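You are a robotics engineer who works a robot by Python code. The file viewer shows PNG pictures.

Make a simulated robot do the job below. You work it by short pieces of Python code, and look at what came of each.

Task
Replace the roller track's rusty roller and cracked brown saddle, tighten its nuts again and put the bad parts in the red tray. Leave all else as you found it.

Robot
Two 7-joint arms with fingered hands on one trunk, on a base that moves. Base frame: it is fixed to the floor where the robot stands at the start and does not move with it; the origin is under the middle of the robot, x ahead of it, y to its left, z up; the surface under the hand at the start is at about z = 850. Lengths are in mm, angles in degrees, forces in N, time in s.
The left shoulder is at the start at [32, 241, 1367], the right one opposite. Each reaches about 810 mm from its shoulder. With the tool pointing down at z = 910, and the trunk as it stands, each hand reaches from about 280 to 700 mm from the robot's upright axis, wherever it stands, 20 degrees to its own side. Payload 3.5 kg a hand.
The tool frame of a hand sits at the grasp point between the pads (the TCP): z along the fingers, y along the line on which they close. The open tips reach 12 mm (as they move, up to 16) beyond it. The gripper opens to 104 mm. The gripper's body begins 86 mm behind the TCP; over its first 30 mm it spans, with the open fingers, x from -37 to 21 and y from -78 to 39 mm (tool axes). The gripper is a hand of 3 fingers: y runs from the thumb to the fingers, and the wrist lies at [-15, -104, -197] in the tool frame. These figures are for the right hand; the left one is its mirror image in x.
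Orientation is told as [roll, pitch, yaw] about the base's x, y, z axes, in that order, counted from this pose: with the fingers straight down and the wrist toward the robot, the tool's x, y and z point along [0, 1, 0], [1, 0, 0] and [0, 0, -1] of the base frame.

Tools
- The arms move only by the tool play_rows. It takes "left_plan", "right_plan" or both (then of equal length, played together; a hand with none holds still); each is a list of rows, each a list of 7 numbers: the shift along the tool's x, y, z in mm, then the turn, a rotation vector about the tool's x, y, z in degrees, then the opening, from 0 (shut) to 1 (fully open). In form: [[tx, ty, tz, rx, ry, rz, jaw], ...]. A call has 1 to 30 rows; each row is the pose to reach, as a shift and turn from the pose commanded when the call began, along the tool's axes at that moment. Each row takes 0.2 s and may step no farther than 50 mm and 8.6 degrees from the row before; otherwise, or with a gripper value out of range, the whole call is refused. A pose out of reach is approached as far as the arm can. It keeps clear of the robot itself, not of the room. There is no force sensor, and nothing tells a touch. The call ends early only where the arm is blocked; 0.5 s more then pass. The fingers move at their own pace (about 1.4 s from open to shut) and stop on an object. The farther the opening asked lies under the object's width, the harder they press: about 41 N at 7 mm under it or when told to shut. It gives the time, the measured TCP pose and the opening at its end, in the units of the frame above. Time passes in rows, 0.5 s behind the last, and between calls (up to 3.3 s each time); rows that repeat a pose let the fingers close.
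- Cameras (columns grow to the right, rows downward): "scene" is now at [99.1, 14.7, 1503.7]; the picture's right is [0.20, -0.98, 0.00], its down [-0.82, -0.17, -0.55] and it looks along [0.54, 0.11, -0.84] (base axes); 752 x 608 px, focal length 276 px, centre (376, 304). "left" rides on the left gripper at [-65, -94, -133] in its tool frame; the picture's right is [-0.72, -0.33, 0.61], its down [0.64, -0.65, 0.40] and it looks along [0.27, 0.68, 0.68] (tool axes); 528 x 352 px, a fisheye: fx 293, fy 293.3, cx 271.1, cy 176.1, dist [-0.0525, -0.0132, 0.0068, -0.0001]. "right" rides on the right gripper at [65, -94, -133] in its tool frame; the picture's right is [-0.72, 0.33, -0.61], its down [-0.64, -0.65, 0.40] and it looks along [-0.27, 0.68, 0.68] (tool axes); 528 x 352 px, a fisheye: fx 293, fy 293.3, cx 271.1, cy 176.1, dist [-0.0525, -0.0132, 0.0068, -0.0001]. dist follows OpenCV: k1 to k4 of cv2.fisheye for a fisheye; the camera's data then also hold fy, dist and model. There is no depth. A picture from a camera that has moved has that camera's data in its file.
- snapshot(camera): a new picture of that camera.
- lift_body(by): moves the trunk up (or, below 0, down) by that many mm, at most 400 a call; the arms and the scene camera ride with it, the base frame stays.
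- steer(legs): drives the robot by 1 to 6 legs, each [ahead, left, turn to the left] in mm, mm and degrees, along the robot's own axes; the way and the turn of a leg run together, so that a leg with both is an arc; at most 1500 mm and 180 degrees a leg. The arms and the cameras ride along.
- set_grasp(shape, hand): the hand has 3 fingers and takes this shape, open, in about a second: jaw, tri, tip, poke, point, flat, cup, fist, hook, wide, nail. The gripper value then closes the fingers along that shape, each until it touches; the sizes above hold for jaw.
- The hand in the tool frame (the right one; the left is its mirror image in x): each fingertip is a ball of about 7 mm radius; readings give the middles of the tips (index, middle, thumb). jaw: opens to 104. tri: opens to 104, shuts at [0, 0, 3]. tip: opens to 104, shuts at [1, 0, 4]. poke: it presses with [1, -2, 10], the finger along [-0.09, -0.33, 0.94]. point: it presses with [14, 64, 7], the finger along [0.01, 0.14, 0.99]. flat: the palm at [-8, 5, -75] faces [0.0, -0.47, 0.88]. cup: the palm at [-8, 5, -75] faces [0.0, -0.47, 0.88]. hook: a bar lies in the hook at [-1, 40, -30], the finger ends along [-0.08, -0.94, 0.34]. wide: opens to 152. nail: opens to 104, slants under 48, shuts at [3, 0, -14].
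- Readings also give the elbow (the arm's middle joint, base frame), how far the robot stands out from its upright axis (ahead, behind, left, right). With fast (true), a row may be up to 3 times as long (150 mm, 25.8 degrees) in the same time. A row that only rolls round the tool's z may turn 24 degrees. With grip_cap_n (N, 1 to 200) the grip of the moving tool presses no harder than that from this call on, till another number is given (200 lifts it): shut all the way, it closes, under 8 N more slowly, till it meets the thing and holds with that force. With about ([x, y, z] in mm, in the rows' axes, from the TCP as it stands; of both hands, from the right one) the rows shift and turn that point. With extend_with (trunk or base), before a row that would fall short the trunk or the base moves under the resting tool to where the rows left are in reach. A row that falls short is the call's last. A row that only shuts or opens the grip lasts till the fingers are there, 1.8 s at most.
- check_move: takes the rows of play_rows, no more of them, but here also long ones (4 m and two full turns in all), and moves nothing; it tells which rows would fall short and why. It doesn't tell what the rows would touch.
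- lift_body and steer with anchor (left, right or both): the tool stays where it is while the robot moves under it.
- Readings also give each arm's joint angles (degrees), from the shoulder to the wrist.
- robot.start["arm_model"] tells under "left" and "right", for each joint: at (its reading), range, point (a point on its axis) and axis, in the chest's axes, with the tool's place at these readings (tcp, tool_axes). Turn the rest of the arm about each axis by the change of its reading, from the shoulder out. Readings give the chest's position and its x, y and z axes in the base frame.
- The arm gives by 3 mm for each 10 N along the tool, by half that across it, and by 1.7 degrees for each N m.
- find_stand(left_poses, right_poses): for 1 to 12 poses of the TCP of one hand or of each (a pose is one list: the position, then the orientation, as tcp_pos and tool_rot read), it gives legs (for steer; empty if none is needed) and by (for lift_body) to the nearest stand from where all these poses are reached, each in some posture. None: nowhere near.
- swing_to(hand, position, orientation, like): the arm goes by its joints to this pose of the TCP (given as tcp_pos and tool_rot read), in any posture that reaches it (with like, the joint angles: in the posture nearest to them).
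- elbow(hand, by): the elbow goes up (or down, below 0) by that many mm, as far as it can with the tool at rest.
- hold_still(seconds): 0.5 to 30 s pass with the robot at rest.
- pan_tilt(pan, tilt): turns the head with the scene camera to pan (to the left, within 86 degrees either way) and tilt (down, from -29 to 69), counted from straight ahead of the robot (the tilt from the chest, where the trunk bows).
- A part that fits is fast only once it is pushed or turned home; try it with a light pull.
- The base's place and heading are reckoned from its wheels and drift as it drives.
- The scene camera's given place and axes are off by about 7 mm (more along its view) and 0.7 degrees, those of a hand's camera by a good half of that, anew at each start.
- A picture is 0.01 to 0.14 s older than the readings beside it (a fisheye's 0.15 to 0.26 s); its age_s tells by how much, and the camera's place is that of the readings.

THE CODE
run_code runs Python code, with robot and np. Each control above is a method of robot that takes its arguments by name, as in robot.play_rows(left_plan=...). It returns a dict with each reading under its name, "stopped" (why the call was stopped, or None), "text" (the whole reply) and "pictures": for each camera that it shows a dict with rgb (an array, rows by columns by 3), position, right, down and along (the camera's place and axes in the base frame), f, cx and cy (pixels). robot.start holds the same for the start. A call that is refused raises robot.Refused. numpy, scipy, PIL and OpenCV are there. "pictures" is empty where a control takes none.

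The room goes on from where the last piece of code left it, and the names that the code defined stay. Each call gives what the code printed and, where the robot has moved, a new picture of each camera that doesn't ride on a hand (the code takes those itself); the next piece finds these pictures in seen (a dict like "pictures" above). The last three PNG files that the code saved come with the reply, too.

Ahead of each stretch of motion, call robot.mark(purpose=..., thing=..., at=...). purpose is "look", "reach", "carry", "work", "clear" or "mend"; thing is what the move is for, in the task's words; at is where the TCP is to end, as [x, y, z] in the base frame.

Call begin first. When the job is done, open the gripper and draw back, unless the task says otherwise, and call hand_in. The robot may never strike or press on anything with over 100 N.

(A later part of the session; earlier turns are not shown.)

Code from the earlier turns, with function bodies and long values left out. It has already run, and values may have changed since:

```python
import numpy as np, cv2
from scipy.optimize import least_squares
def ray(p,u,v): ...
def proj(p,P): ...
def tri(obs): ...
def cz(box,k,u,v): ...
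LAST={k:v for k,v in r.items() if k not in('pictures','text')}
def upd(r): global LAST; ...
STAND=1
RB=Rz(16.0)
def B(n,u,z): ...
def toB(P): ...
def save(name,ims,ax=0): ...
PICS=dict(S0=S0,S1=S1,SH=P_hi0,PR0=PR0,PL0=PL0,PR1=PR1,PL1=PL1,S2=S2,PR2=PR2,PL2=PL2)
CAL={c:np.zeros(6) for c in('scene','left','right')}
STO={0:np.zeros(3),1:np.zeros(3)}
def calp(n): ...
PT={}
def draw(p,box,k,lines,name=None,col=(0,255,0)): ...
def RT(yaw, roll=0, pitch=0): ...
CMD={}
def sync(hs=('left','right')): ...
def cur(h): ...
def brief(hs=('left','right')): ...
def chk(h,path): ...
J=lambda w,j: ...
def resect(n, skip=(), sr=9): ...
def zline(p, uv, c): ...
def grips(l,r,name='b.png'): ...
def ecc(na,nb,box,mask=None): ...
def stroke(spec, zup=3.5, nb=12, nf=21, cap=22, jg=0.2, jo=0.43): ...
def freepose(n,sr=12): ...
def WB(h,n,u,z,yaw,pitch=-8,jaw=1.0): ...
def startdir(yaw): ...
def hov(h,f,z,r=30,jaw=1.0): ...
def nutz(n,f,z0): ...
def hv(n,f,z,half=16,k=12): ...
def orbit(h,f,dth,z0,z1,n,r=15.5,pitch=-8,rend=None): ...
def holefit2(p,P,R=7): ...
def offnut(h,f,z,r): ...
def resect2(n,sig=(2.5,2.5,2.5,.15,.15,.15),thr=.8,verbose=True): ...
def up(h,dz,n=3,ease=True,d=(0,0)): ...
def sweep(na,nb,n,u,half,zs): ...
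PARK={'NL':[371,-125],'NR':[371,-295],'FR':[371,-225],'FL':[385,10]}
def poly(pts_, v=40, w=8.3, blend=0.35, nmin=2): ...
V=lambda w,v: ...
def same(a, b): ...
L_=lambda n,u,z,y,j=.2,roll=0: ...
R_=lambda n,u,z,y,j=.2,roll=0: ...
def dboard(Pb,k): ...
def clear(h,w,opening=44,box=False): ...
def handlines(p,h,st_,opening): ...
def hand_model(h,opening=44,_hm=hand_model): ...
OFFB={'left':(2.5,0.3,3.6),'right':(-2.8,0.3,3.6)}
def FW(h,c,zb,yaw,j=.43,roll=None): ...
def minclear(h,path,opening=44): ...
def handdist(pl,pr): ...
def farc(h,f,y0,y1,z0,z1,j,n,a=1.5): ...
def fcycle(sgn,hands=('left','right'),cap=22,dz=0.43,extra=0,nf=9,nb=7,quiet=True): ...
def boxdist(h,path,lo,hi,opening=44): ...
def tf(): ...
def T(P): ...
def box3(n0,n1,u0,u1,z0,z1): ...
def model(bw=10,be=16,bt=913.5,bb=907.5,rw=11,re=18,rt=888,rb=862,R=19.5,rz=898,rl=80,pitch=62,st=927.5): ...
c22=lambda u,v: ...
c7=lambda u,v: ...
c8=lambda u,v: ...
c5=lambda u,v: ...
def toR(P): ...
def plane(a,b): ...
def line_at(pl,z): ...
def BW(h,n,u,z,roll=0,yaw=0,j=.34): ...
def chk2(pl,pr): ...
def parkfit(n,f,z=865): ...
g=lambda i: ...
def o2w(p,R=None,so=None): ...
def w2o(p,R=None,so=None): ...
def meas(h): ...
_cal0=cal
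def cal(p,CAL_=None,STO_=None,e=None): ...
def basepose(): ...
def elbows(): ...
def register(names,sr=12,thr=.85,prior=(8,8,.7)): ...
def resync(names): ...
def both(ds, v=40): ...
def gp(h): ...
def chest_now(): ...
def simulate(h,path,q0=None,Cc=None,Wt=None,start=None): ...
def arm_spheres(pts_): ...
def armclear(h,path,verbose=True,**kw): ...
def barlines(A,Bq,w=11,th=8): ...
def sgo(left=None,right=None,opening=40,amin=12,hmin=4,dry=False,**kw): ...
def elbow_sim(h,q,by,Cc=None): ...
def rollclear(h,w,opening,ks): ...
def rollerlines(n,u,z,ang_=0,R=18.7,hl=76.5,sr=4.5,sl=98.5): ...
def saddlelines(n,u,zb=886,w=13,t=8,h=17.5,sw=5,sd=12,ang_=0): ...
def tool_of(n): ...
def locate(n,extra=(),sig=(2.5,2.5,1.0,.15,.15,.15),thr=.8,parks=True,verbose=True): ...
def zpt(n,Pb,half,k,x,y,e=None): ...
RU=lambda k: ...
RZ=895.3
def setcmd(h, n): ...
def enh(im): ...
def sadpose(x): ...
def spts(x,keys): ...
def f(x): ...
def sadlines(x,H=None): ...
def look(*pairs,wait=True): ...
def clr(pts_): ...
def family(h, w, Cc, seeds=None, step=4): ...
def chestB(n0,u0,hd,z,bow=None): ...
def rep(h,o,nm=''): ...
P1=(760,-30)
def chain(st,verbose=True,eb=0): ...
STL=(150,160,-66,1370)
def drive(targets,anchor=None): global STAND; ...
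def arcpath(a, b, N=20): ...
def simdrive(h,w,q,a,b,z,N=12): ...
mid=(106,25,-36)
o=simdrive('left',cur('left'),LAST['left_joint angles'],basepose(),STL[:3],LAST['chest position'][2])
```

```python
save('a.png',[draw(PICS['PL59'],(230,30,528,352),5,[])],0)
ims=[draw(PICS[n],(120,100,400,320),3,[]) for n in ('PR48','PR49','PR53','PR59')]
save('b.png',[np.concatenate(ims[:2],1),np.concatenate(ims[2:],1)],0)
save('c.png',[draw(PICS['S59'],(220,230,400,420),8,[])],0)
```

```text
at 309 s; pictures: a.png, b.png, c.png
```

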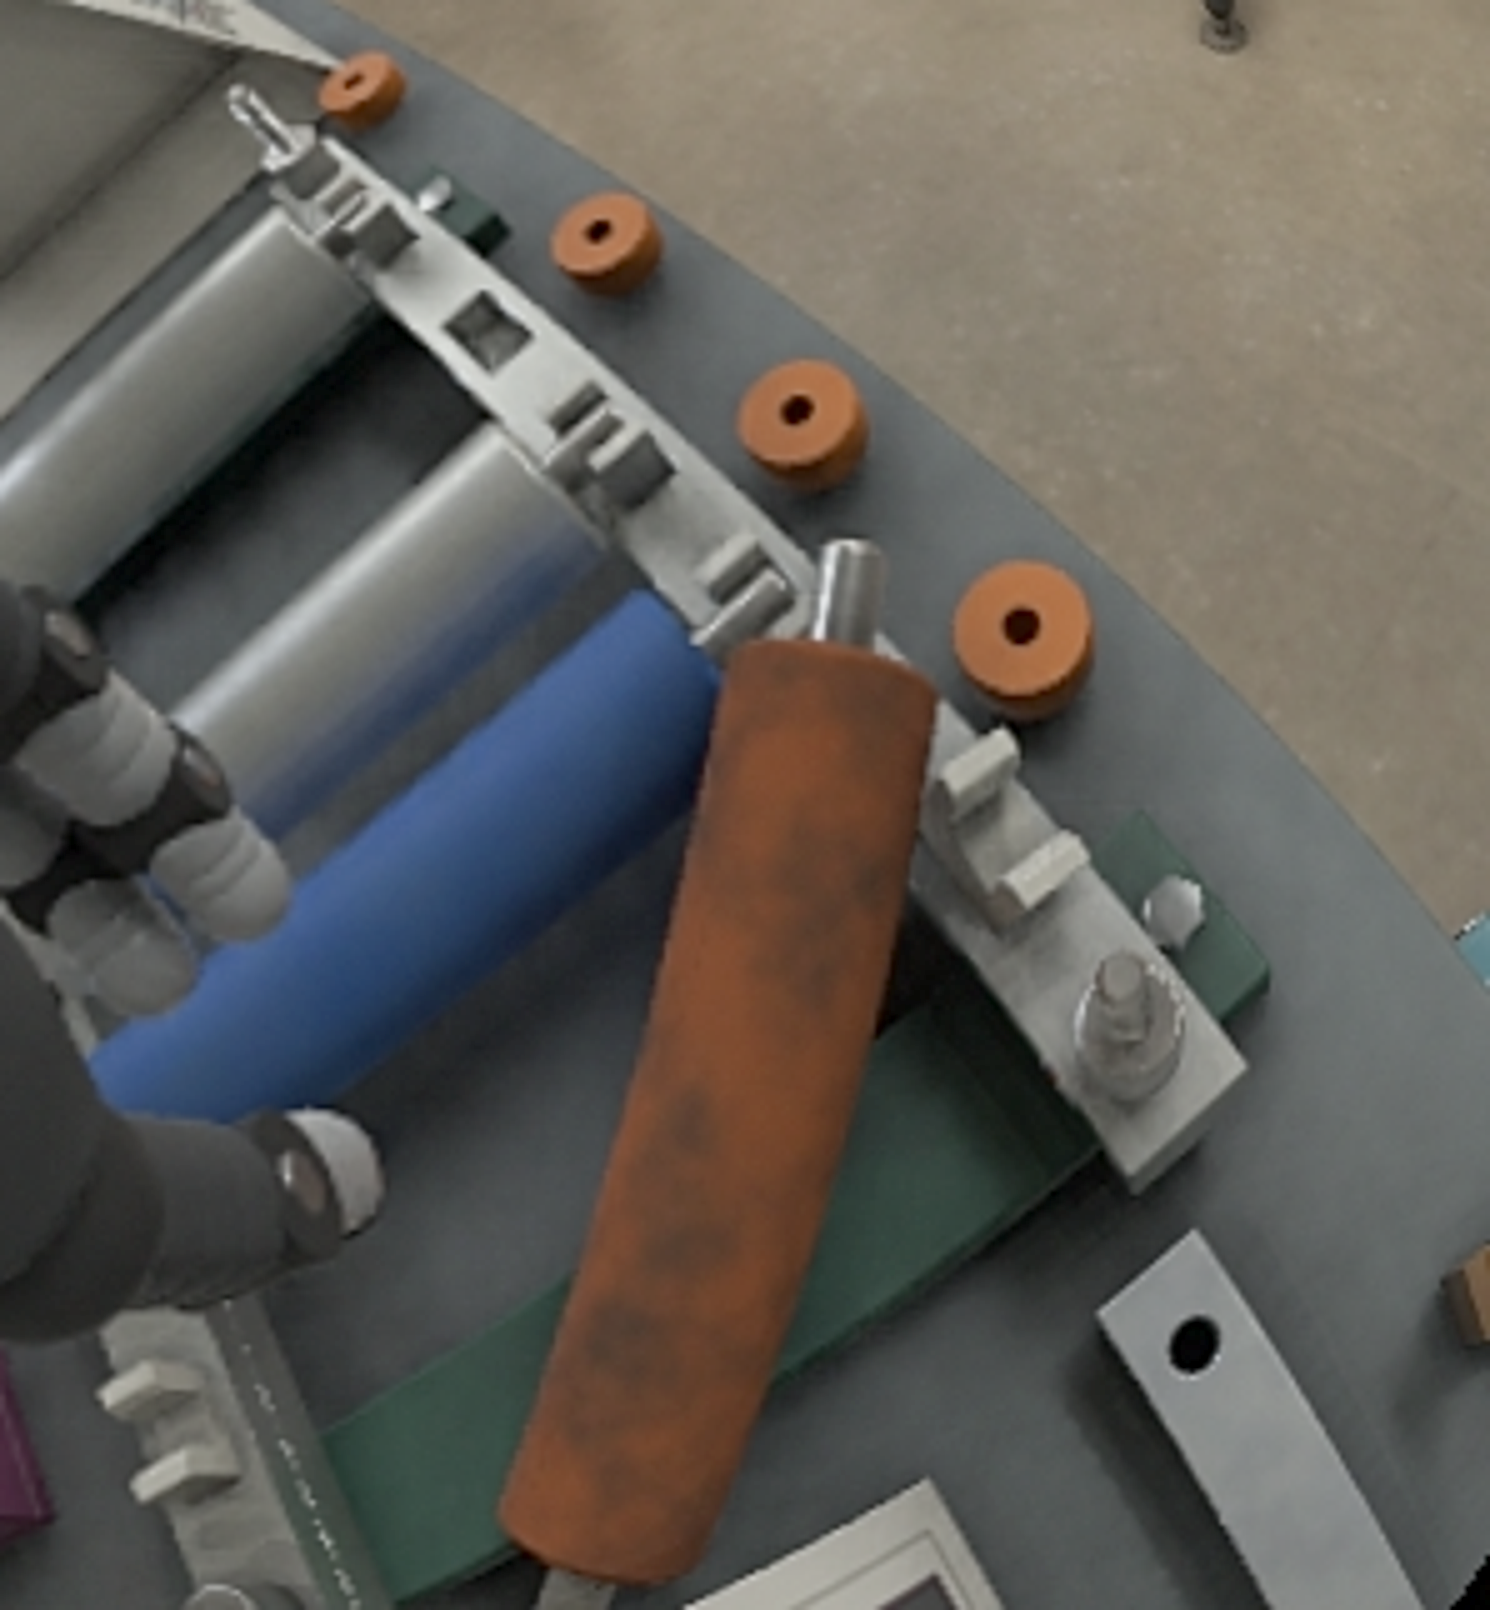

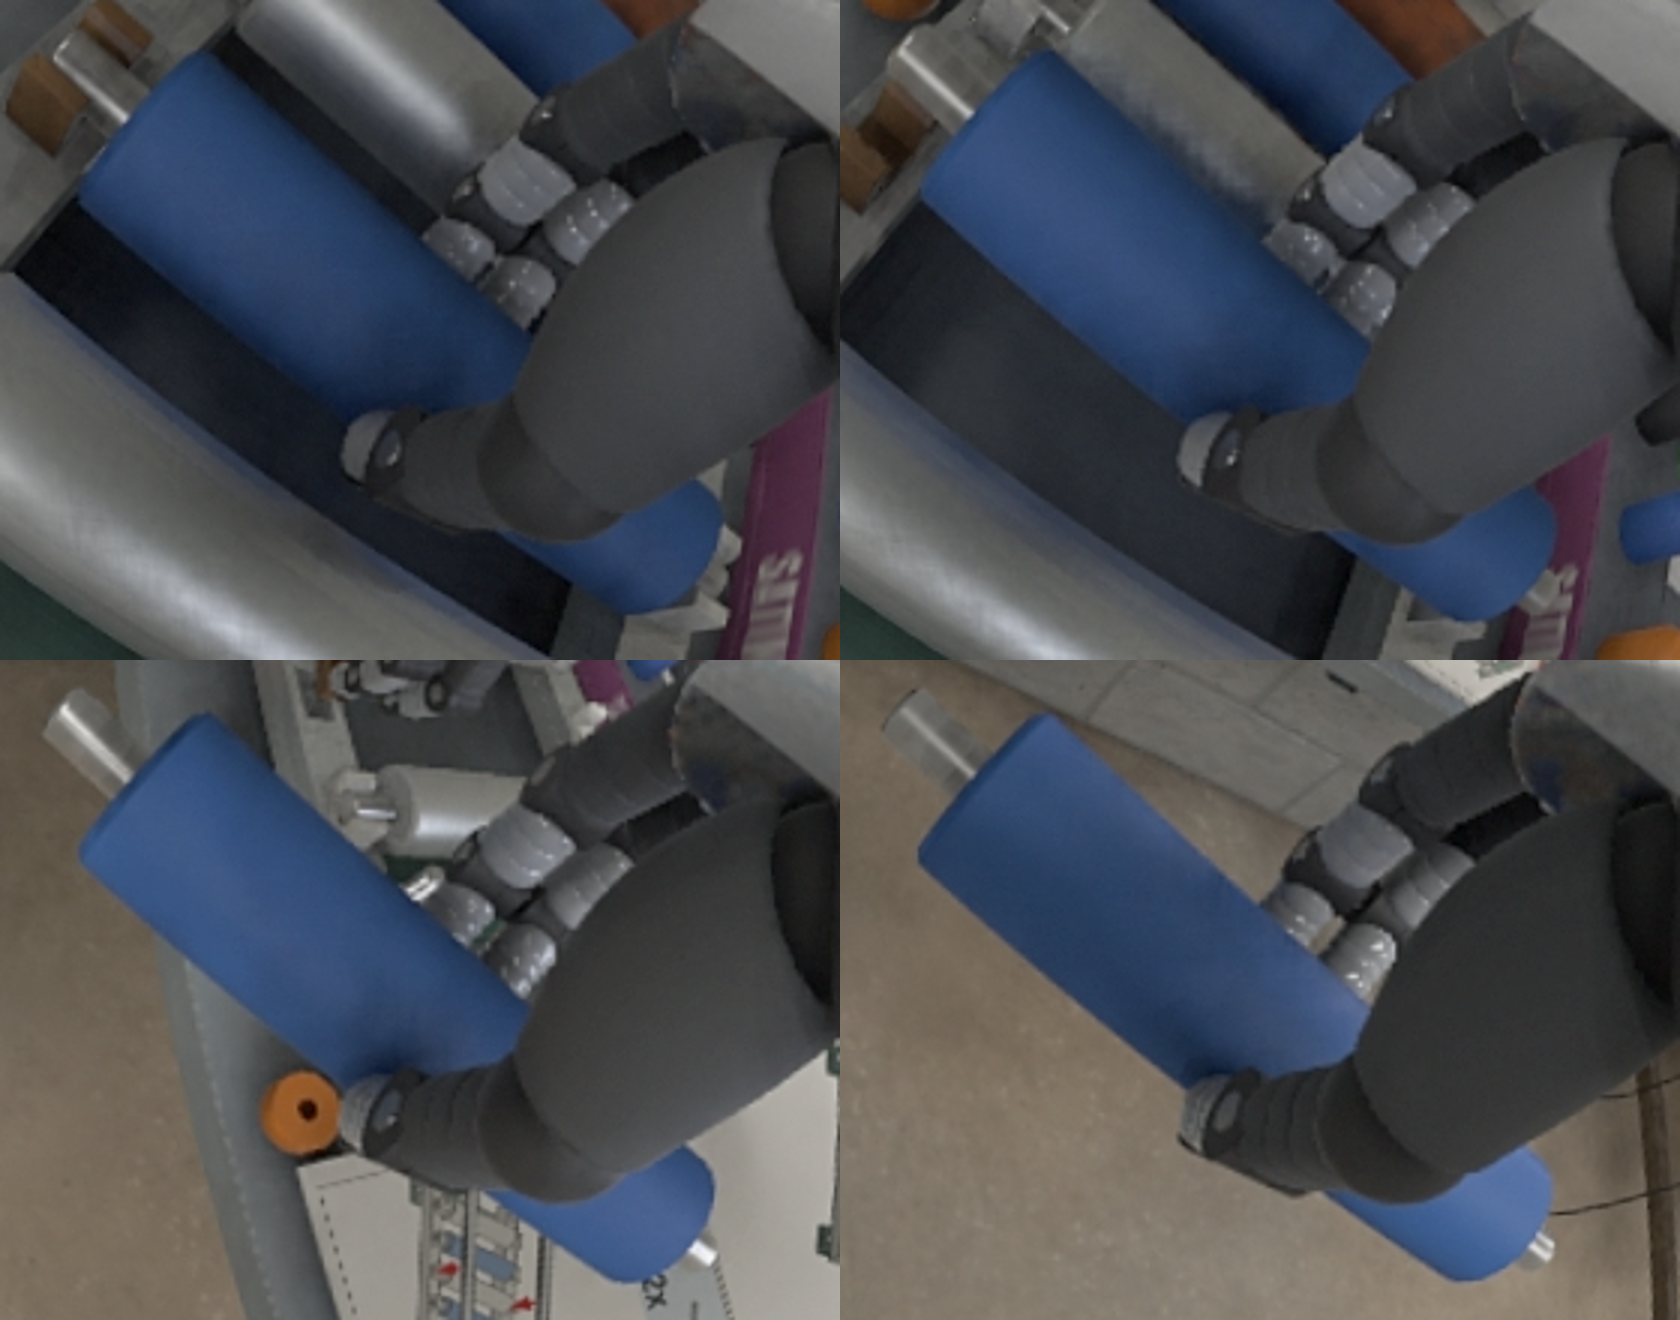

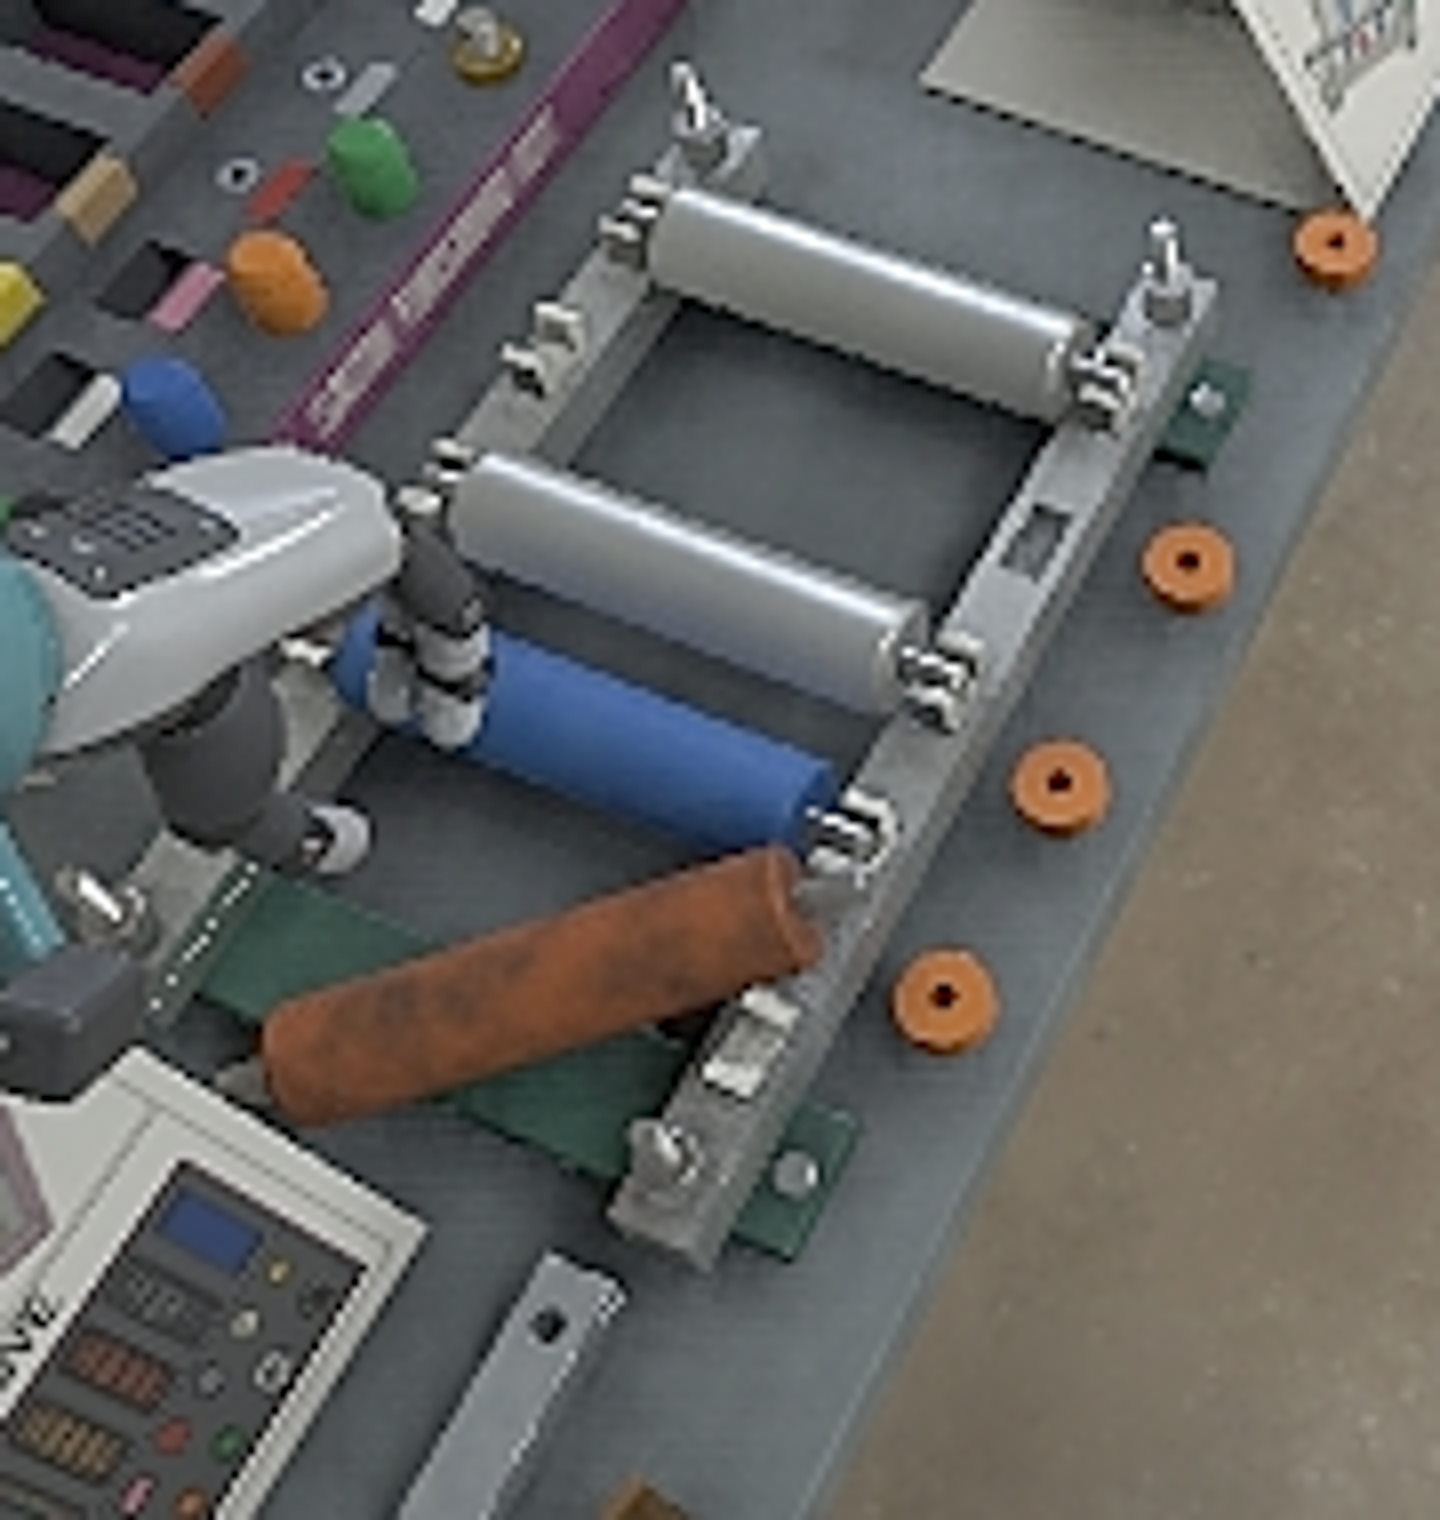

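```python
def stand_from(obs):
    C0={h:w2o(*CMD[h]) for h in CMD}
    def f(x): return np.concatenate([proj(_cal0(PICS[n],CAL,{STAND:x}),B(*P))-np.array(uv) for n,P,uv in obs])
    s=least_squares(f,STO[STAND],loss='soft_l1'); print('stand',STO[STAND].round(2),'->',s.x.round(2),'res',np.abs(s.fun).max().round(2)); STO[STAND]=s.x
    for h in CMD: CMD[h]=o2w(*C0[h])
    print('base',basepose())
bl=(230,30); bs=(220,230)
obs=[('PL59',[*PARK[f],865],cz(bl,5,*uv)) for f,uv in dict(FR=(353,80),NR=(598,231),FL=(796,409),NL=(1021,626)).items()]+[('PL59',[412.2,-42.4,926.3],cz(bl,5,1122,978))]
obs+=[('S59',[*PARK[f],865],cz(bs,8,*uv)) for f,uv in dict(FR=(1336,242),NR=(1189,561),FL=(1059,781),NL=(944,996)).items()]+[('S59',toB(PT[f]),cz(bs,8,*uv)) for f,uv in dict(NR=(1162,230),FR=(682,70)).items()]
stand_from(obs)
locate('PL59'); locate('PR59')
def locS(n):
    PICS[n].setdefault('tool',None)
from scipy import ndimage as ndi
def edges(n,kind,box=None):
    im=PICS[n]['rgb'].astype(float); R_,G_,B_=im[...,0],im[...,1],im[...,2]; s=R_+G_+B_+15
    f=(B_-R_)/s if kind=='blue' else (R_-B_)/s
    f=cv2.GaussianBlur(f,(0,0),.6); up_=cv2.resize(f,None,fx=4,fy=4,interpolation=cv2.INTER_CUBIC)
    return f,up_
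def raydist(p,uv,c,a):
    D=np.array([ray(p,*x) for x in uv]); nrm=np.cross(D,a); nrm/=np.linalg.norm(nrm,axis=1)[:,None]; return nrm@(c-p['position'])
def cyl_edges(p,c,a,R,ts,sr=5):
    # search across each predicted silhouette point for the strongest colour edge
    im=cv2.GaussianBlur(p['rgb'].astype(np.float32),(0,0),.6); out=[]
    for t in ts:
        X=c+a*t; v=p['position']-X; v-=a*(v@a); dd=np.linalg.norm(v); v/=dd; s=np.cross(a,v)
        for sg in(-1,1):
            E=X+R*(v*R/dd+sg*s*np.sqrt(1-(R/dd)**2)); uv=proj(p,E); nn=proj(p,E+sg*s)-uv; tt=proj(p,E+a)-uv; tt/=np.linalg.norm(tt); nn-=tt*(nn@tt); nn/=np.linalg.norm(nn)
            ks=np.arange(-sr,sr+.01,.2); Q=uv+ks[:,None]*nn
            if Q.min()<2 or Q[:,0].max()>im.shape[1]-3 or Q[:,1].max()>im.shape[0]-3: continue
            pr=np.mean([np.stack([ndi.map_coordinates(im[...,ch],(Q+o*tt).T[::-1],order=1) for ch in range(3)],1) for o in(-1,0,1)],0)
            g=np.linalg.norm(np.gradient(pr,axis=0),axis=1); g=ndi.uniform_filter1d(g,5); i=g.argmax()
            if 1<i<len(g)-2 and g[i]>.8: out.append((Q[i],t,sg))
    return out
def cylfit(views,A,Bq,R=18.7,fitR=False,srs=(6,3,2)):
    # views: [(name, t-values along the axis from the middle)], A,Bq: rough ends (bench frame)
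    A=B(*A);Bq=B(*Bq); c=(A+Bq)/2; a=(Bq-A)/np.linalg.norm(Bq-A)
    for sr in srs:
        E=[(calp(n),np.array([e[0] for e in cyl_edges(calp(n),c,a,R,ts,sr)])) for n,ts in views]
        e1=np.cross(a,[0,0,1.]); e1/=np.linalg.norm(e1); e2=np.cross(e1,a)
        def un(x): aa=a+e1*x[2]/100+e2*x[3]/100; return c+e1*x[0]+e2*x[1],aa/np.linalg.norm(aa),R+(x[4] if fitR else 0)
        def f(x): cc,aa,RR=un(x); return np.r_[np.concatenate([np.abs(raydist(p,uv,cc,aa))-RR for p,uv in E if len(uv)]),x*.01]
        s=least_squares(f,np.zeros(5),loss='soft_l1',f_scale=.3); c,a,R=un(s.x)
    print('centre',toB(c).round(1),'axis',toB(a).round(3),'az %.1f el %.1f'%(np.degrees(np.arctan2(toB(a)[1],toB(a)[0])),np.degrees(np.arcsin(a[2]))),'R %.2f'%R,'n',len(s.fun)-5,'med res %.2f'%np.median(np.abs(s.fun[:-5])))
    return c,a,R
def cyllines(c,a,R=18.7,hl=76.5,sr=6,sl=98.5):
    e1=np.cross(a,[0,0,1.]); e1/=np.linalg.norm(e1); e2=np.cross(e1,a); th=np.linspace(0,2*np.pi,50)[:,None]; ring=e1*np.cos(th)+e2*np.sin(th)
    return [((c+a*s*l+ring*r)@RB) for s in(-1,1) for l,r in((hl,R),(sl,sr))]+[(c+ring*R)@RB]
print('blue in saddles, two views'); c,a,R=cylfit([('PR47',np.arange(-70,-5,4)),('PL47',np.arange(-70,10,4))],(429,RU(3),RZ),(582,RU(3),RZ),fitR=True)
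for n,h in (('PR48','right'),('PR49','right'),('PR59','right'),('PL58','left')):
    t,Rt=tool_of(n); ex=Rt[:,0]; c0=t+Rt@OFFB[h]
    ts=np.r_[np.arange(-70,-12,3),np.arange(45,70,3)]; sg=1 if h=='left' else -1
    c,a,_=cylfit([(n,ts)],toB(c0-sg*ex*76),toB(c0+sg*ex*76),R=R)
    print('   ',n,'in tool frame',(Rt.T@(c-t)).round(1),(Rt.T@a).round(3))
```

```text
stand [ 0.1  -0.7  -0.04] -> [ -2.02 -13.6   -1.6 ] res 0.86
base (np.float64(154.5), np.float64(157.7), np.float64(-66.9))
PL59 {'kw2': 0.2, 'pFL': 0.1, 'pNR': 0.2, 'pNL': 0.1, 'pFR': 0.3} 
   true tool - reading [-0.1 -0.1 -0.1]  true - CMD [0.2 0.6 0.1] [0.08 0.03 0.07] ball [505.6 -88.  983.7]
PR59 {'bR': 0.3, 'rb01': 0.2, 'rb02': 0.1, 'rb11': 0.1, 'rb12': 0.1, 'rb21': 0.1, 'rb22': 0.2, 'pFL': 0.2, 'pNL': 0.2, 'pFR': 0.5} 
   true tool - reading [-1.8  1.  -0.5]  true - CMD [-2.   0.3 -0. ] [0.1  0.02 0.02] ball [ -79.4 -226.7 1054. ]
blue in saddles, two views
centre [ 505.5 -272.7  894.4] axis [1.    0.004 0.003] az 0.2 el 0.2 R 19.08 n 63 med res 0.14
centre [ 505.5 -271.8  892.4] axis [ 1.    0.01 -0.01] az 0.6 el -0.6 R 19.08 n 48 med res 0.08
    PR48 in tool frame [-2.8  2.1  6.3] [-1.     0.01   0.012]
centre [ 506.3 -273.1  920.6] axis [ 1.    -0.017 -0.013] az -1.0 el -0.7 R 19.08 n 44 med res 0.02
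    PR49 in tool frame [-2.8  0.5  5.4] [-1.    -0.017  0.015]
centre [ -79.1 -226.8 1050.6] axis [-0.362 -0.931 -0.043] az -111.2 el -2.5 R 19.08 n 49 med res 0.01
    PR59 in tool frame [-2.8  0.7  7. ] [-0.999  0.004  0.04 ]
centre [505.9 -86.9 937.8] axis [ 0.999 -0.002 -0.037] az -0.1 el -2.1 R 19.08 n 48 med res 0.10
    PL58 in tool frame [2.5 0.  7.1] [0.999 0.002 0.035]
at 309 s; pictures: none, as the robot has not moved
```

```python
RZ=894.4; RR=19.05
setcmd('left','PL59'); setcmd('right','PR59')
RS=(458,-272.7); yR=-10
zrest=RZ+2*RR   # axis height when lying across the rollers
c=cur('right'); w=BW('right',*RS,zrest+1.2,0,yR,.1)
pr=poly([J(c,.1),BW('right',200,-255,1020,0,-15,.1),BW('right',440,-272,975,0,yR,.1),BW('right',*RS,950,0,yR,.1),V(w,7)],v=28)
sgo(None,pr,dry=True); chk('right',pr[:30]); print(len(pr),handdist([cur('left')]*len(pr),pr).min())
for x in simulate('right',pr)[::5]: print(x[1][3].round(),x[0].round())
# fallen roller
cF,aF,_=cylfit([('PL59',np.arange(-66,67,4)),('S59',np.arange(-60,61,8))],toB(tri([(calp('PL59'),*cz(bl,5,835,665)),(calp('S59'),*cz(bs,8,795,905))])[0]),toB(tri([(calp('PL59'),*cz(bl,5,605,1525)),(calp('S59'),*cz(bs,8,295,1070))])[0]),R=RR)
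save('a.png',[draw(calp('PL59'),(280,100,500,352),4,cyllines(cF,aF,RR)),draw(calp('S59'),(230,300,356,426),8,cyllines(cF,aF,RR))],1)
```

```text
arm right {} ik err 0.1 end elbow [ 100. -172. 1209.] q [ 57.  -6. -75.  45.  58. -41.  -9.]
  hand right rows 24 board 21 (157.3, [-21.0, 18.0, -98.0]) wall 417
every row is in reach
24 108.0
[-339.  -55. 1421.] [ 41. 106. -77. 132.  97. -20. -32.]
[-293. -142. 1313.] [ 44.  78. -69. 132.  59. -40.  10.]
[-176. -205. 1231.] [ 50.  48. -71. 118.  51. -55.  16.]
[ -41. -219. 1205.] [ 55.  22. -74.  92.  49. -55.  12.]
[  92. -180. 1212.] [ 58.  -4. -75.  51.  57. -44.  -5.]
centre [470.3 -75.5 897.3] axis [ 0.776  0.605 -0.178] az 37.9 el -10.2 R 19.05 n 100 med res 0.45
at 309 s; pictures: scene, a.png
```

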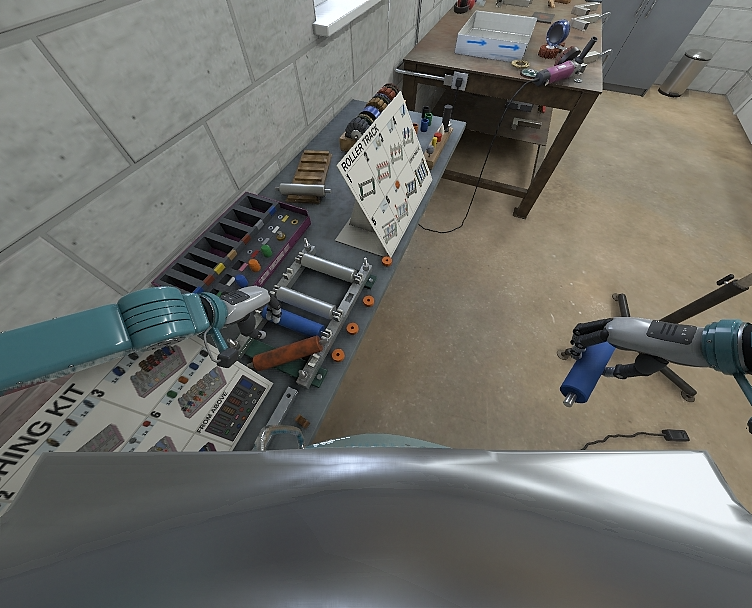

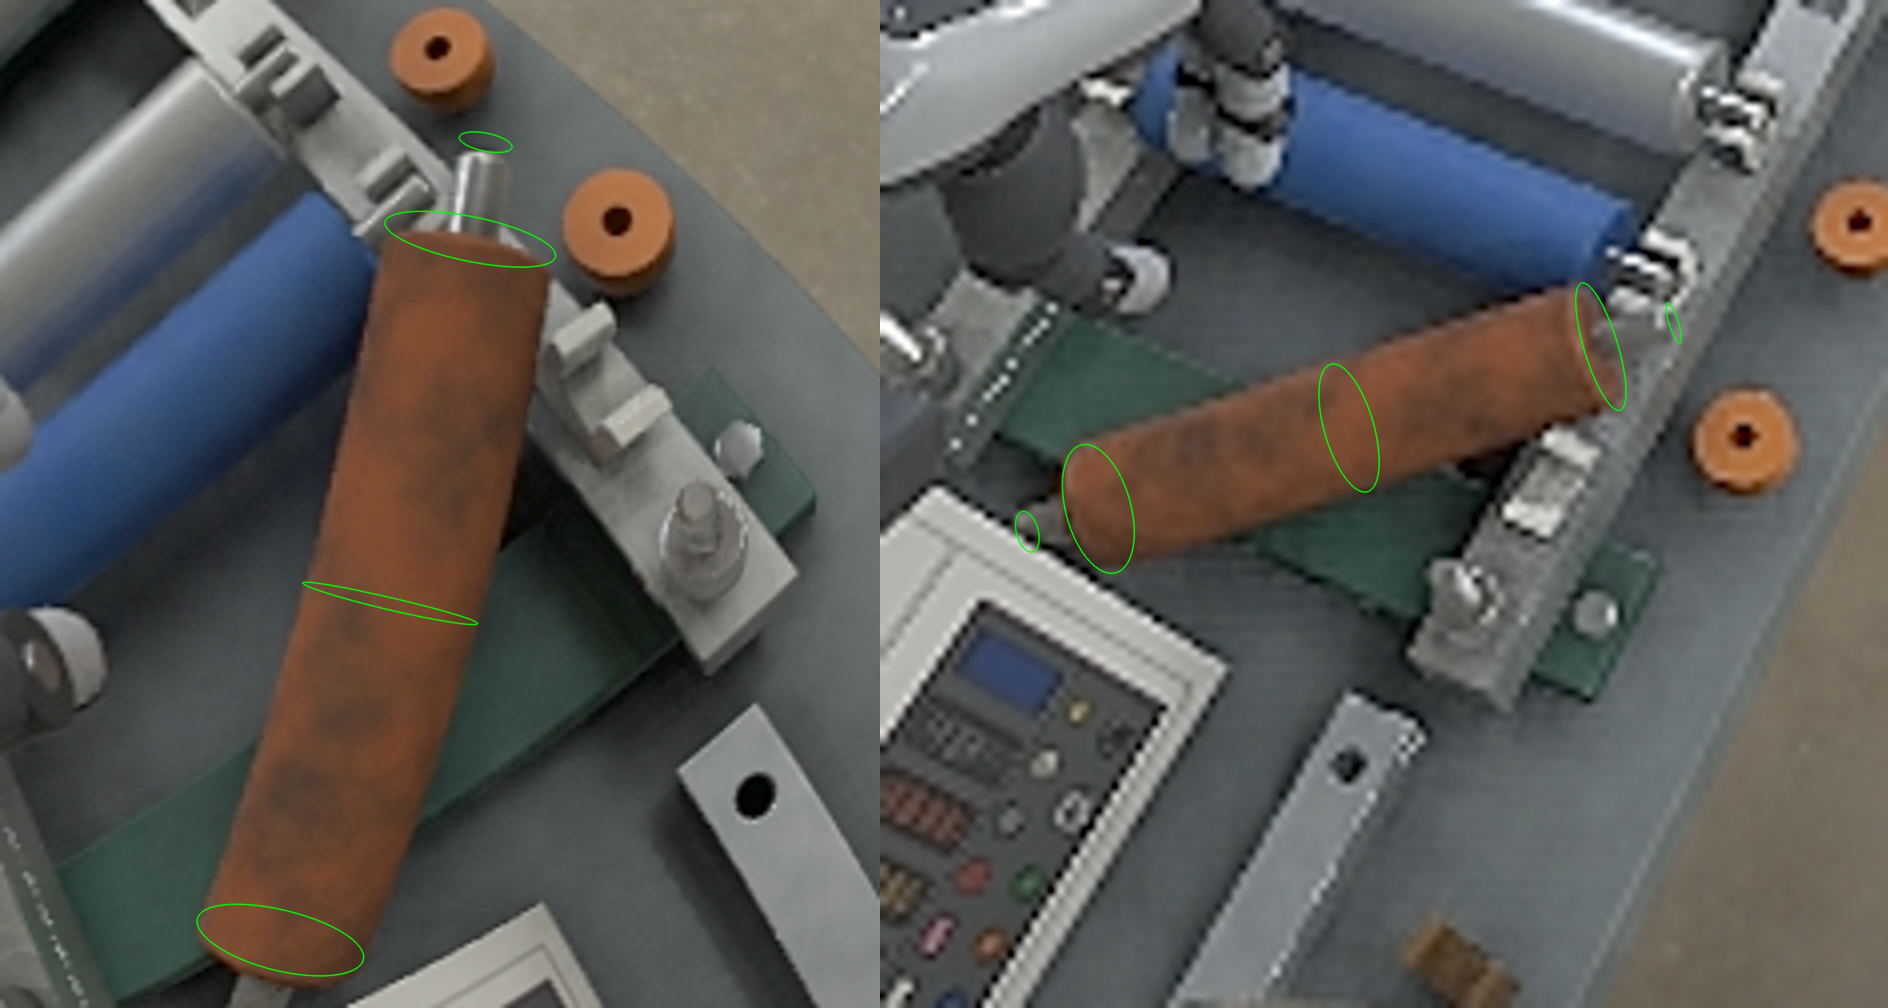

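```python
cF2=cF+aF*2.7; cb=toB(cF2); print(cb)
def rollpose(h,cb,az,el,depth,j,side=-90,dz=0):
    # grip pose with the roller's axis `depth` mm inside the ball plane
    s=1 if side==-90 else -1
    R=RT(az+side,s*el); return (B(*cb)+[0,0,dz]-R@(np.array(OFFB[h],float)-[0,0,depth]),R,j)
wl=rollpose('left',cb,37.9,-10.2,4.5,.52); print(toB(wl[1][:,0]).round(3))
wl_up=(wl[0]-wl[1][:,2]*42,wl[1],.52)
pl=poly([cur('left'),wl_up],v=15,w=4)
pl=[cur('left')]*(len(pr)-len(pl)-3)+pl
print(minclear('left',[wl_up,wl],52),rollclear('left',wl,52,[1]),boxdist('left',[wl_up,wl],[404,-50,850],[420,-34,927],52),boxdist('left',[wl],[400,-396,850],[424.5,-25,901.5],52))
robot.mark(purpose='mend',thing='blue roller (deeper grip) and fallen rusty roller',at=B(*RS,937).tolist())
sgo(pl,pr,opening=44,grip_cap_n=30)
look(('left','PL60'),('right','PR60')); locate('PL60'); locate('PR60')
save('c.png',[draw(calp(n),(0,0,528,352),2,cyllines(cF2,aF,RR)) for n in('PL60','PR60')],0)
```

```text
[472.34608622 -73.83168331 896.79173222]
[ 0.777  0.605 -0.177]
(1, (54.9, [21.0, 5.0, -105.0])) [np.float64(11.8)] [26.8  9.8] [12.2]
 arm left {'boardL': (-4, 20)} ik err 0.1 end elbow [ 620.  260. 1179.] q [ 14.  53. -60. 128.  -1. -71.  91.]
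  hand left rows 21 board 0 (58.1, [-2.0, -44.0, -22.0]) wall 358
 arm right {} ik err 0.1 end elbow [ 100. -172. 1209.] q [ 57.  -6. -75.  45.  58. -41.  -9.]
  hand right rows 24 board 21 (157.3, [-21.0, 18.0, -98.0]) wall 416
  hands apart 133.0
Traceback (most recent call last):
  File "code132", line 12, in <module>
    sgo(pl,pr,opening=44,grip_cap_n=30)
    ~~~^^^^^^^^^^^^^^^^^^^^^^^^^^^^^^^^
  File "code88", line 13, in sgo
    if not ok: raise RuntimeError('too close')
               ^^^^^^^^^^^^^^^^^^^^^^^^^^^^^^^
RuntimeError: too close
at 309 s; pictures: none, as the robot has not moved
```

```python
def parkpath(w0,zb=None):
    return [w0]
for el_,eb in ((-10.2,0),(0,0),(-10.2,60),(0,60),(-5,90)):
    wl=rollpose('left',cb,37.9,el_,4.5,.52); wl_up=(wl[0]-wl[1][:,2]*42,wl[1],.52)
    q=LAST['left_joint angles']
    if eb: q,e=elbow_sim('left',q,eb)
    o=simulate('left',poly([cur('left'),wl_up,wl],v=15,w=4),q0=q); print(el_,eb); rep('left',o,'pick')
    p1=poly([wl,(wl[0]+RB@[-3,-8,45],wl[1],.1),BW('left',520,-140,1010,0,-75),BW('left',735,-160,1000,0,-90),BW('left',P1[0],P1[1],975,0,-90),BW('left',*P1,866,0,-90)],v=35)
    o=simulate('left',p1,q0=o[-1][0]); rep('left',o,'park'); print('     ',minclear('left',p1,37))
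    p2=poly([p1[-1],BW('left',*P1,950,0,-90),BW('left',745,150,960,0,-150),BW('left',728,232,930,0,-170),BW('left',728,232,869,0,-170)],v=45)
    o=simulate('left',p2,q0=o[-1][0]); rep('left',o,'spare')
```

```text
-10.2 0
   pick clear -14@14/15 err 0.2 margin 15 elbow [ 604.  256. 1161.] q [ 13.  49. -62. 119.  -6. -66.  92.]
   park clear -13@0/20 err 0.0 margin 17 elbow [ 659.  263. 1240.] q [ 23.  65. -56.  69. 115. -23. -56.]
      (13, (26.1, [-65.0, -97.0, -137.0]))
   spare clear 52@9/15 err 0.2 margin 19 elbow [ 663.  313. 1279.] q [   7.   76.  -57.   57.  136.  -71. -153.]
0 0
   pick clear -17@11/14 err 0.1 margin 15 elbow [ 593.  228. 1147.] q [ 17.  44. -66. 118.  -6. -79.  86.]
   park clear -17@1/20 err 0.0 margin 18 elbow [ 659.  264. 1239.] q [ 23.  65. -55.  69. 114. -23. -55.]
      (13, (26.1, [-65.0, -97.0, -137.0]))
   spare clear 52@9/15 err 0.2 margin 19 elbow [ 663.  314. 1278.] q [   6.   76.  -56.   57.  135.  -71. -153.]
-10.2 60
   pick clear 32@14/15 err 0.1 margin 15 elbow [ 648.  180. 1219.] q [  46.   52. -103.  119.   -4.  -68.  117.]
   park clear 37@0/20 err 0.2 margin 17 elbow [ 674.  241. 1269.] q [ 45.  68. -89.  69. 147. -16. -75.]
      (13, (26.1, [-65.0, -97.0, -137.0]))
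   spare clear 52@9/15 err 0.2 margin 11 elbow [ 675.  287. 1296.] q [  42.   77. -106.   57.  153.  -66. -160.]
0 60
   pick clear 27@13/14 err 0.2 margin 15 elbow [ 635.  148. 1211.] q [  49.   46. -104.  118.    3.  -80.  111.]
   park clear 32@0/20 err 0.2 margin 18 elbow [ 674.  241. 1269.] q [ 44.  68. -89.  69. 146. -16. -74.]
      (13, (26.1, [-65.0, -97.0, -137.0]))
   spare clear 52@9/15 err 0.2 margin 11 elbow [ 675.  288. 1295.] q [  41.   77. -106.   57.  153.  -66. -160.]
-5 90
   pick clear 47@13/14 err 0.2 margin 15 elbow [ 646.  129. 1240.] q [  60.   46. -118.  119.    2.  -74.  123.]
   park clear 53@0/20 err 0.2 margin 2 elbow [ 676.  235. 1275.] q [ 50.  68. -97.  69. 156. -15. -81.]
      (13, (26.1, [-65.0, -97.0, -137.0]))
   spare clear 52@9/15 err 0.2 margin 6 elbow [ 678.  280. 1299.] q [  50.   77. -119.   57.  158.  -65. -163.]
at 309 s; pictures: none, as the robot has not moved
```

```python
robot.mark(purpose='mend',thing='fallen rusty roller, and a deeper grip on the blue roller',at=B(*cb).tolist())
upd(robot.elbow(hand='left',by=62)); print(elbows())
wl=rollpose('left',cb,37.9,-10.2,4.5,.52); wl_up=(wl[0]-wl[1][:,2]*42,wl[1],.52)
pl=poly([cur('left'),wl_up],v=15,w=4); pl=[cur('left')]*(len(pr)-len(pl)-3)+pl
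armclear('left',pl+[wl])
sgo(pl,pr,opening=44,grip_cap_n=30)
look(('left','PL60'),('right','PR60')); locate('PL60'); locate('PR60')
save('c.png',[draw(calp(n),(0,0,528,352),2,cyllines(cF2,aF,RR)) for n in('PL60','PR60')],0)
```

```text
{'left': [688.0, 204.0, 1312.0], 'right': [-341.0, -47.0, 1425.0]}
 arm left {'boardL': (32, 21), 'bench': (119, 21)} ik err 0.1 end elbow [ 646.  182. 1219.] q [  45.   52. -102.  119.   -4.  -68.  117.]
 arm left {'boardL': (50, 20)} ik err 0.1 end elbow [ 659.  192. 1241.] q [  49.   57. -101.  127.   -0.  -71.  114.]
  hand left rows 21 board 0 (58.1, [-2.0, -44.0, -22.0]) wall 358
 arm right {} ik err 0.1 end elbow [ 101. -170. 1211.] q [ 57.  -7. -75.  44.  59. -41.  -9.]
  hand right rows 24 board 21 (157.3, [-21.0, 18.0, -98.0]) wall 416
  hands apart 133.0
t 315.7
  left B [476.4 -72.3 938.5] rot [-10.4  -0.2 -52. ] err [ 0.4 -1.7  0.8] [-0.28  0.03  0.1 ] w 53.0 tips [[-7.0, 34.7, 3.8], [11.3, 34.1, 3.9], [0.2, -35.6, 3.0]]
  right B [ 459.7 -269.1  939.8] rot [-0.2 -0.1 -9.9] err [1.5 0.8 2.5] [-0.21 -0.06  0.1 ] w 26.3 tips [[5.6, 21.8, 3.5], [-11.2, 21.4, 4.7], [0.7, -23.0, 3.3]]
{'left': [657.0, 194.0, 1241.0], 'right': [102.0, -177.0, 1220.0]}
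PL60 {'bL': 0.1, 'bR': 0.5, 'pFL': 0.1, 'pNR': 0.3, 'pNL': 0.1, 'pFR': 0.1} 
   true tool - reading [-0.6  1.  -0.6]  true - CMD [-0.7 -0.1 -0.3] [-0.23 -0.01  0.16] ball [476.9 -69.8 933.4]
PR60 {'pFL': 0.0} 
   true tool - reading [0.3 0.3 0. ]  true - CMD [1.8 0.5 2.6] [-0.23 -0.01  0.01] ball [ 459.8 -272.2  936.3]
at 316 s; pictures: scene, c.png
```

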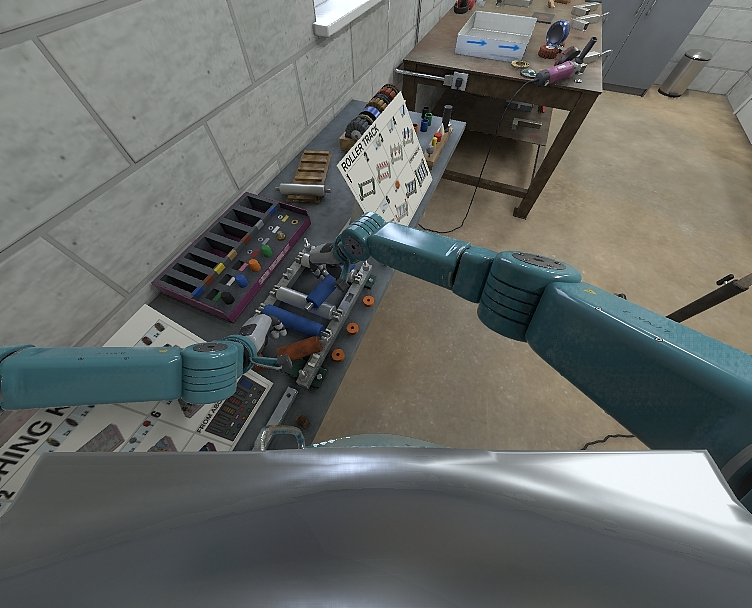

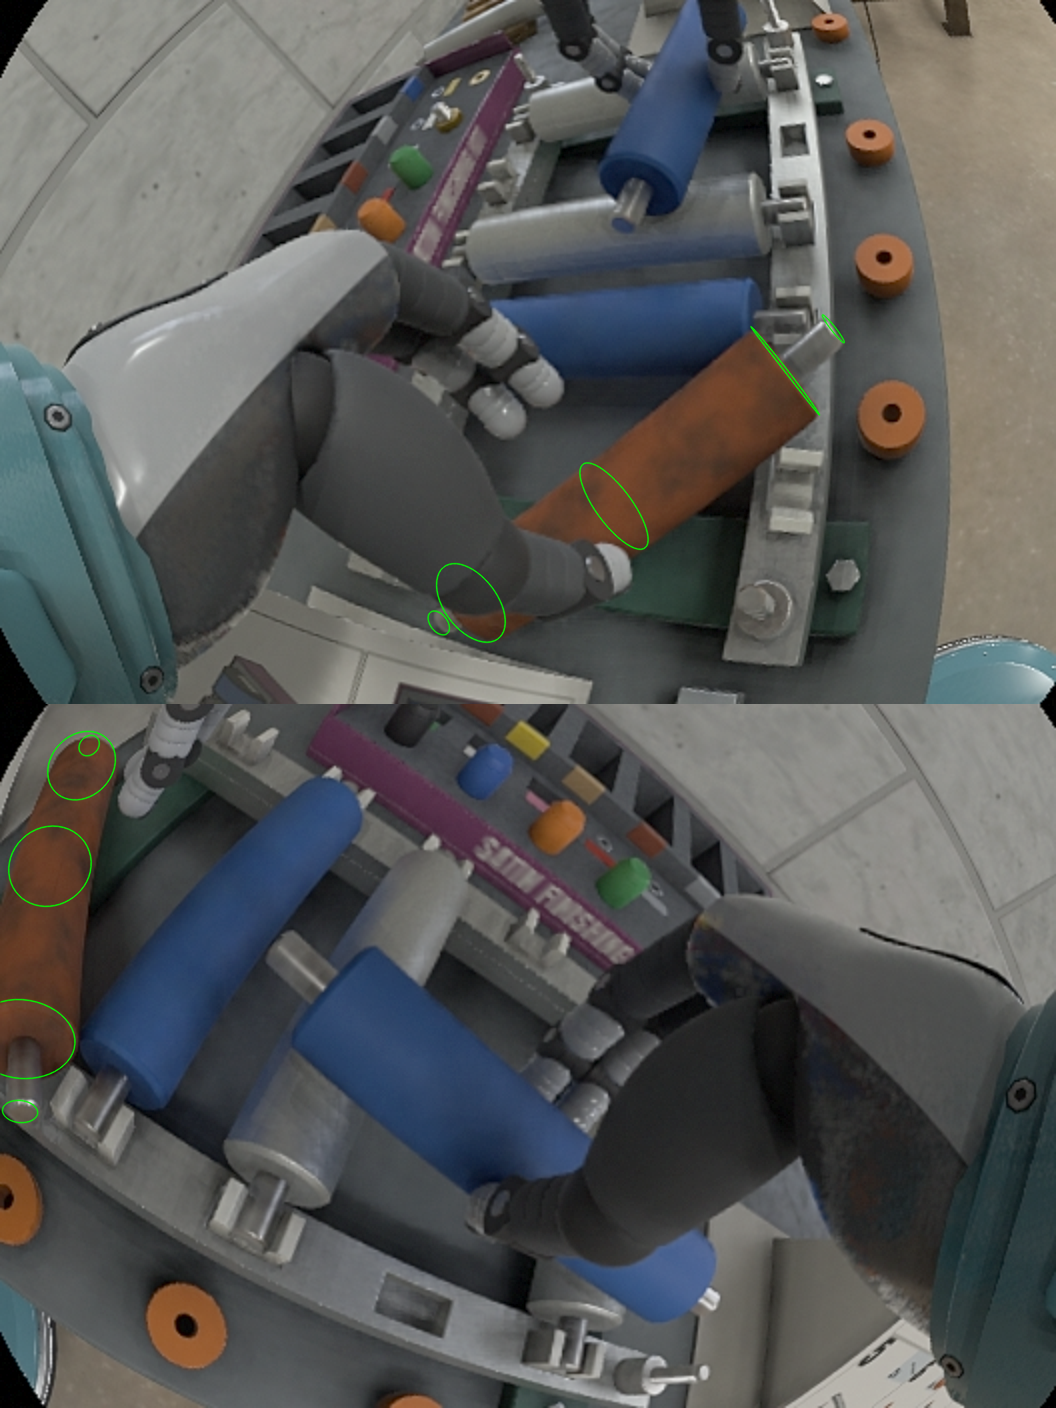

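```python
t,Rt=tool_of('PR60'); c0=t+Rt@OFFB['right']; ex=Rt[:,0]
cB,aB,Rb=cylfit([('PR60',np.r_[np.arange(-70,-12,3),np.arange(45,70,3)]),('PL60',np.arange(-70,-15,3))],toB(c0+ex*76),toB(c0-ex*76),R=RR,fitR=True)
print('in tool',(Rt.T@(cB-t)).round(1),(Rt.T@aB).round(3))
cF3,aF3,Rr=cylfit([('PL60',np.arange(-70,20,3)),('PL59',np.arange(-70,70,4)),('PR60',np.arange(-70,50,4))],toB(cF2-aF*76),toB(cF2+aF*76),R=RR,fitR=True)
tips=[[toB(t+Rt@np.array(x))] for x in LAST['right_fingertips']]
save('a.png',[draw(calp('PL60'),(260,0,420,140),7,cyllines(cB,aB,Rb)+tips)],0)
```

```text
centre [ 466.8 -273.7  921.1] axis [-0.179 -0.984 -0.01 ] az -100.3 el -0.6 R 20.46 n 84 med res 0.13
in tool [-3.   7.4 18.8] [-1.    -0.006  0.014]
centre [472.6 -75.3 892.9] axis [ 0.776  0.601 -0.192] az 37.8 el -11.1 R 19.11 n 171 med res 0.17
at 316 s; pictures: a.png
```

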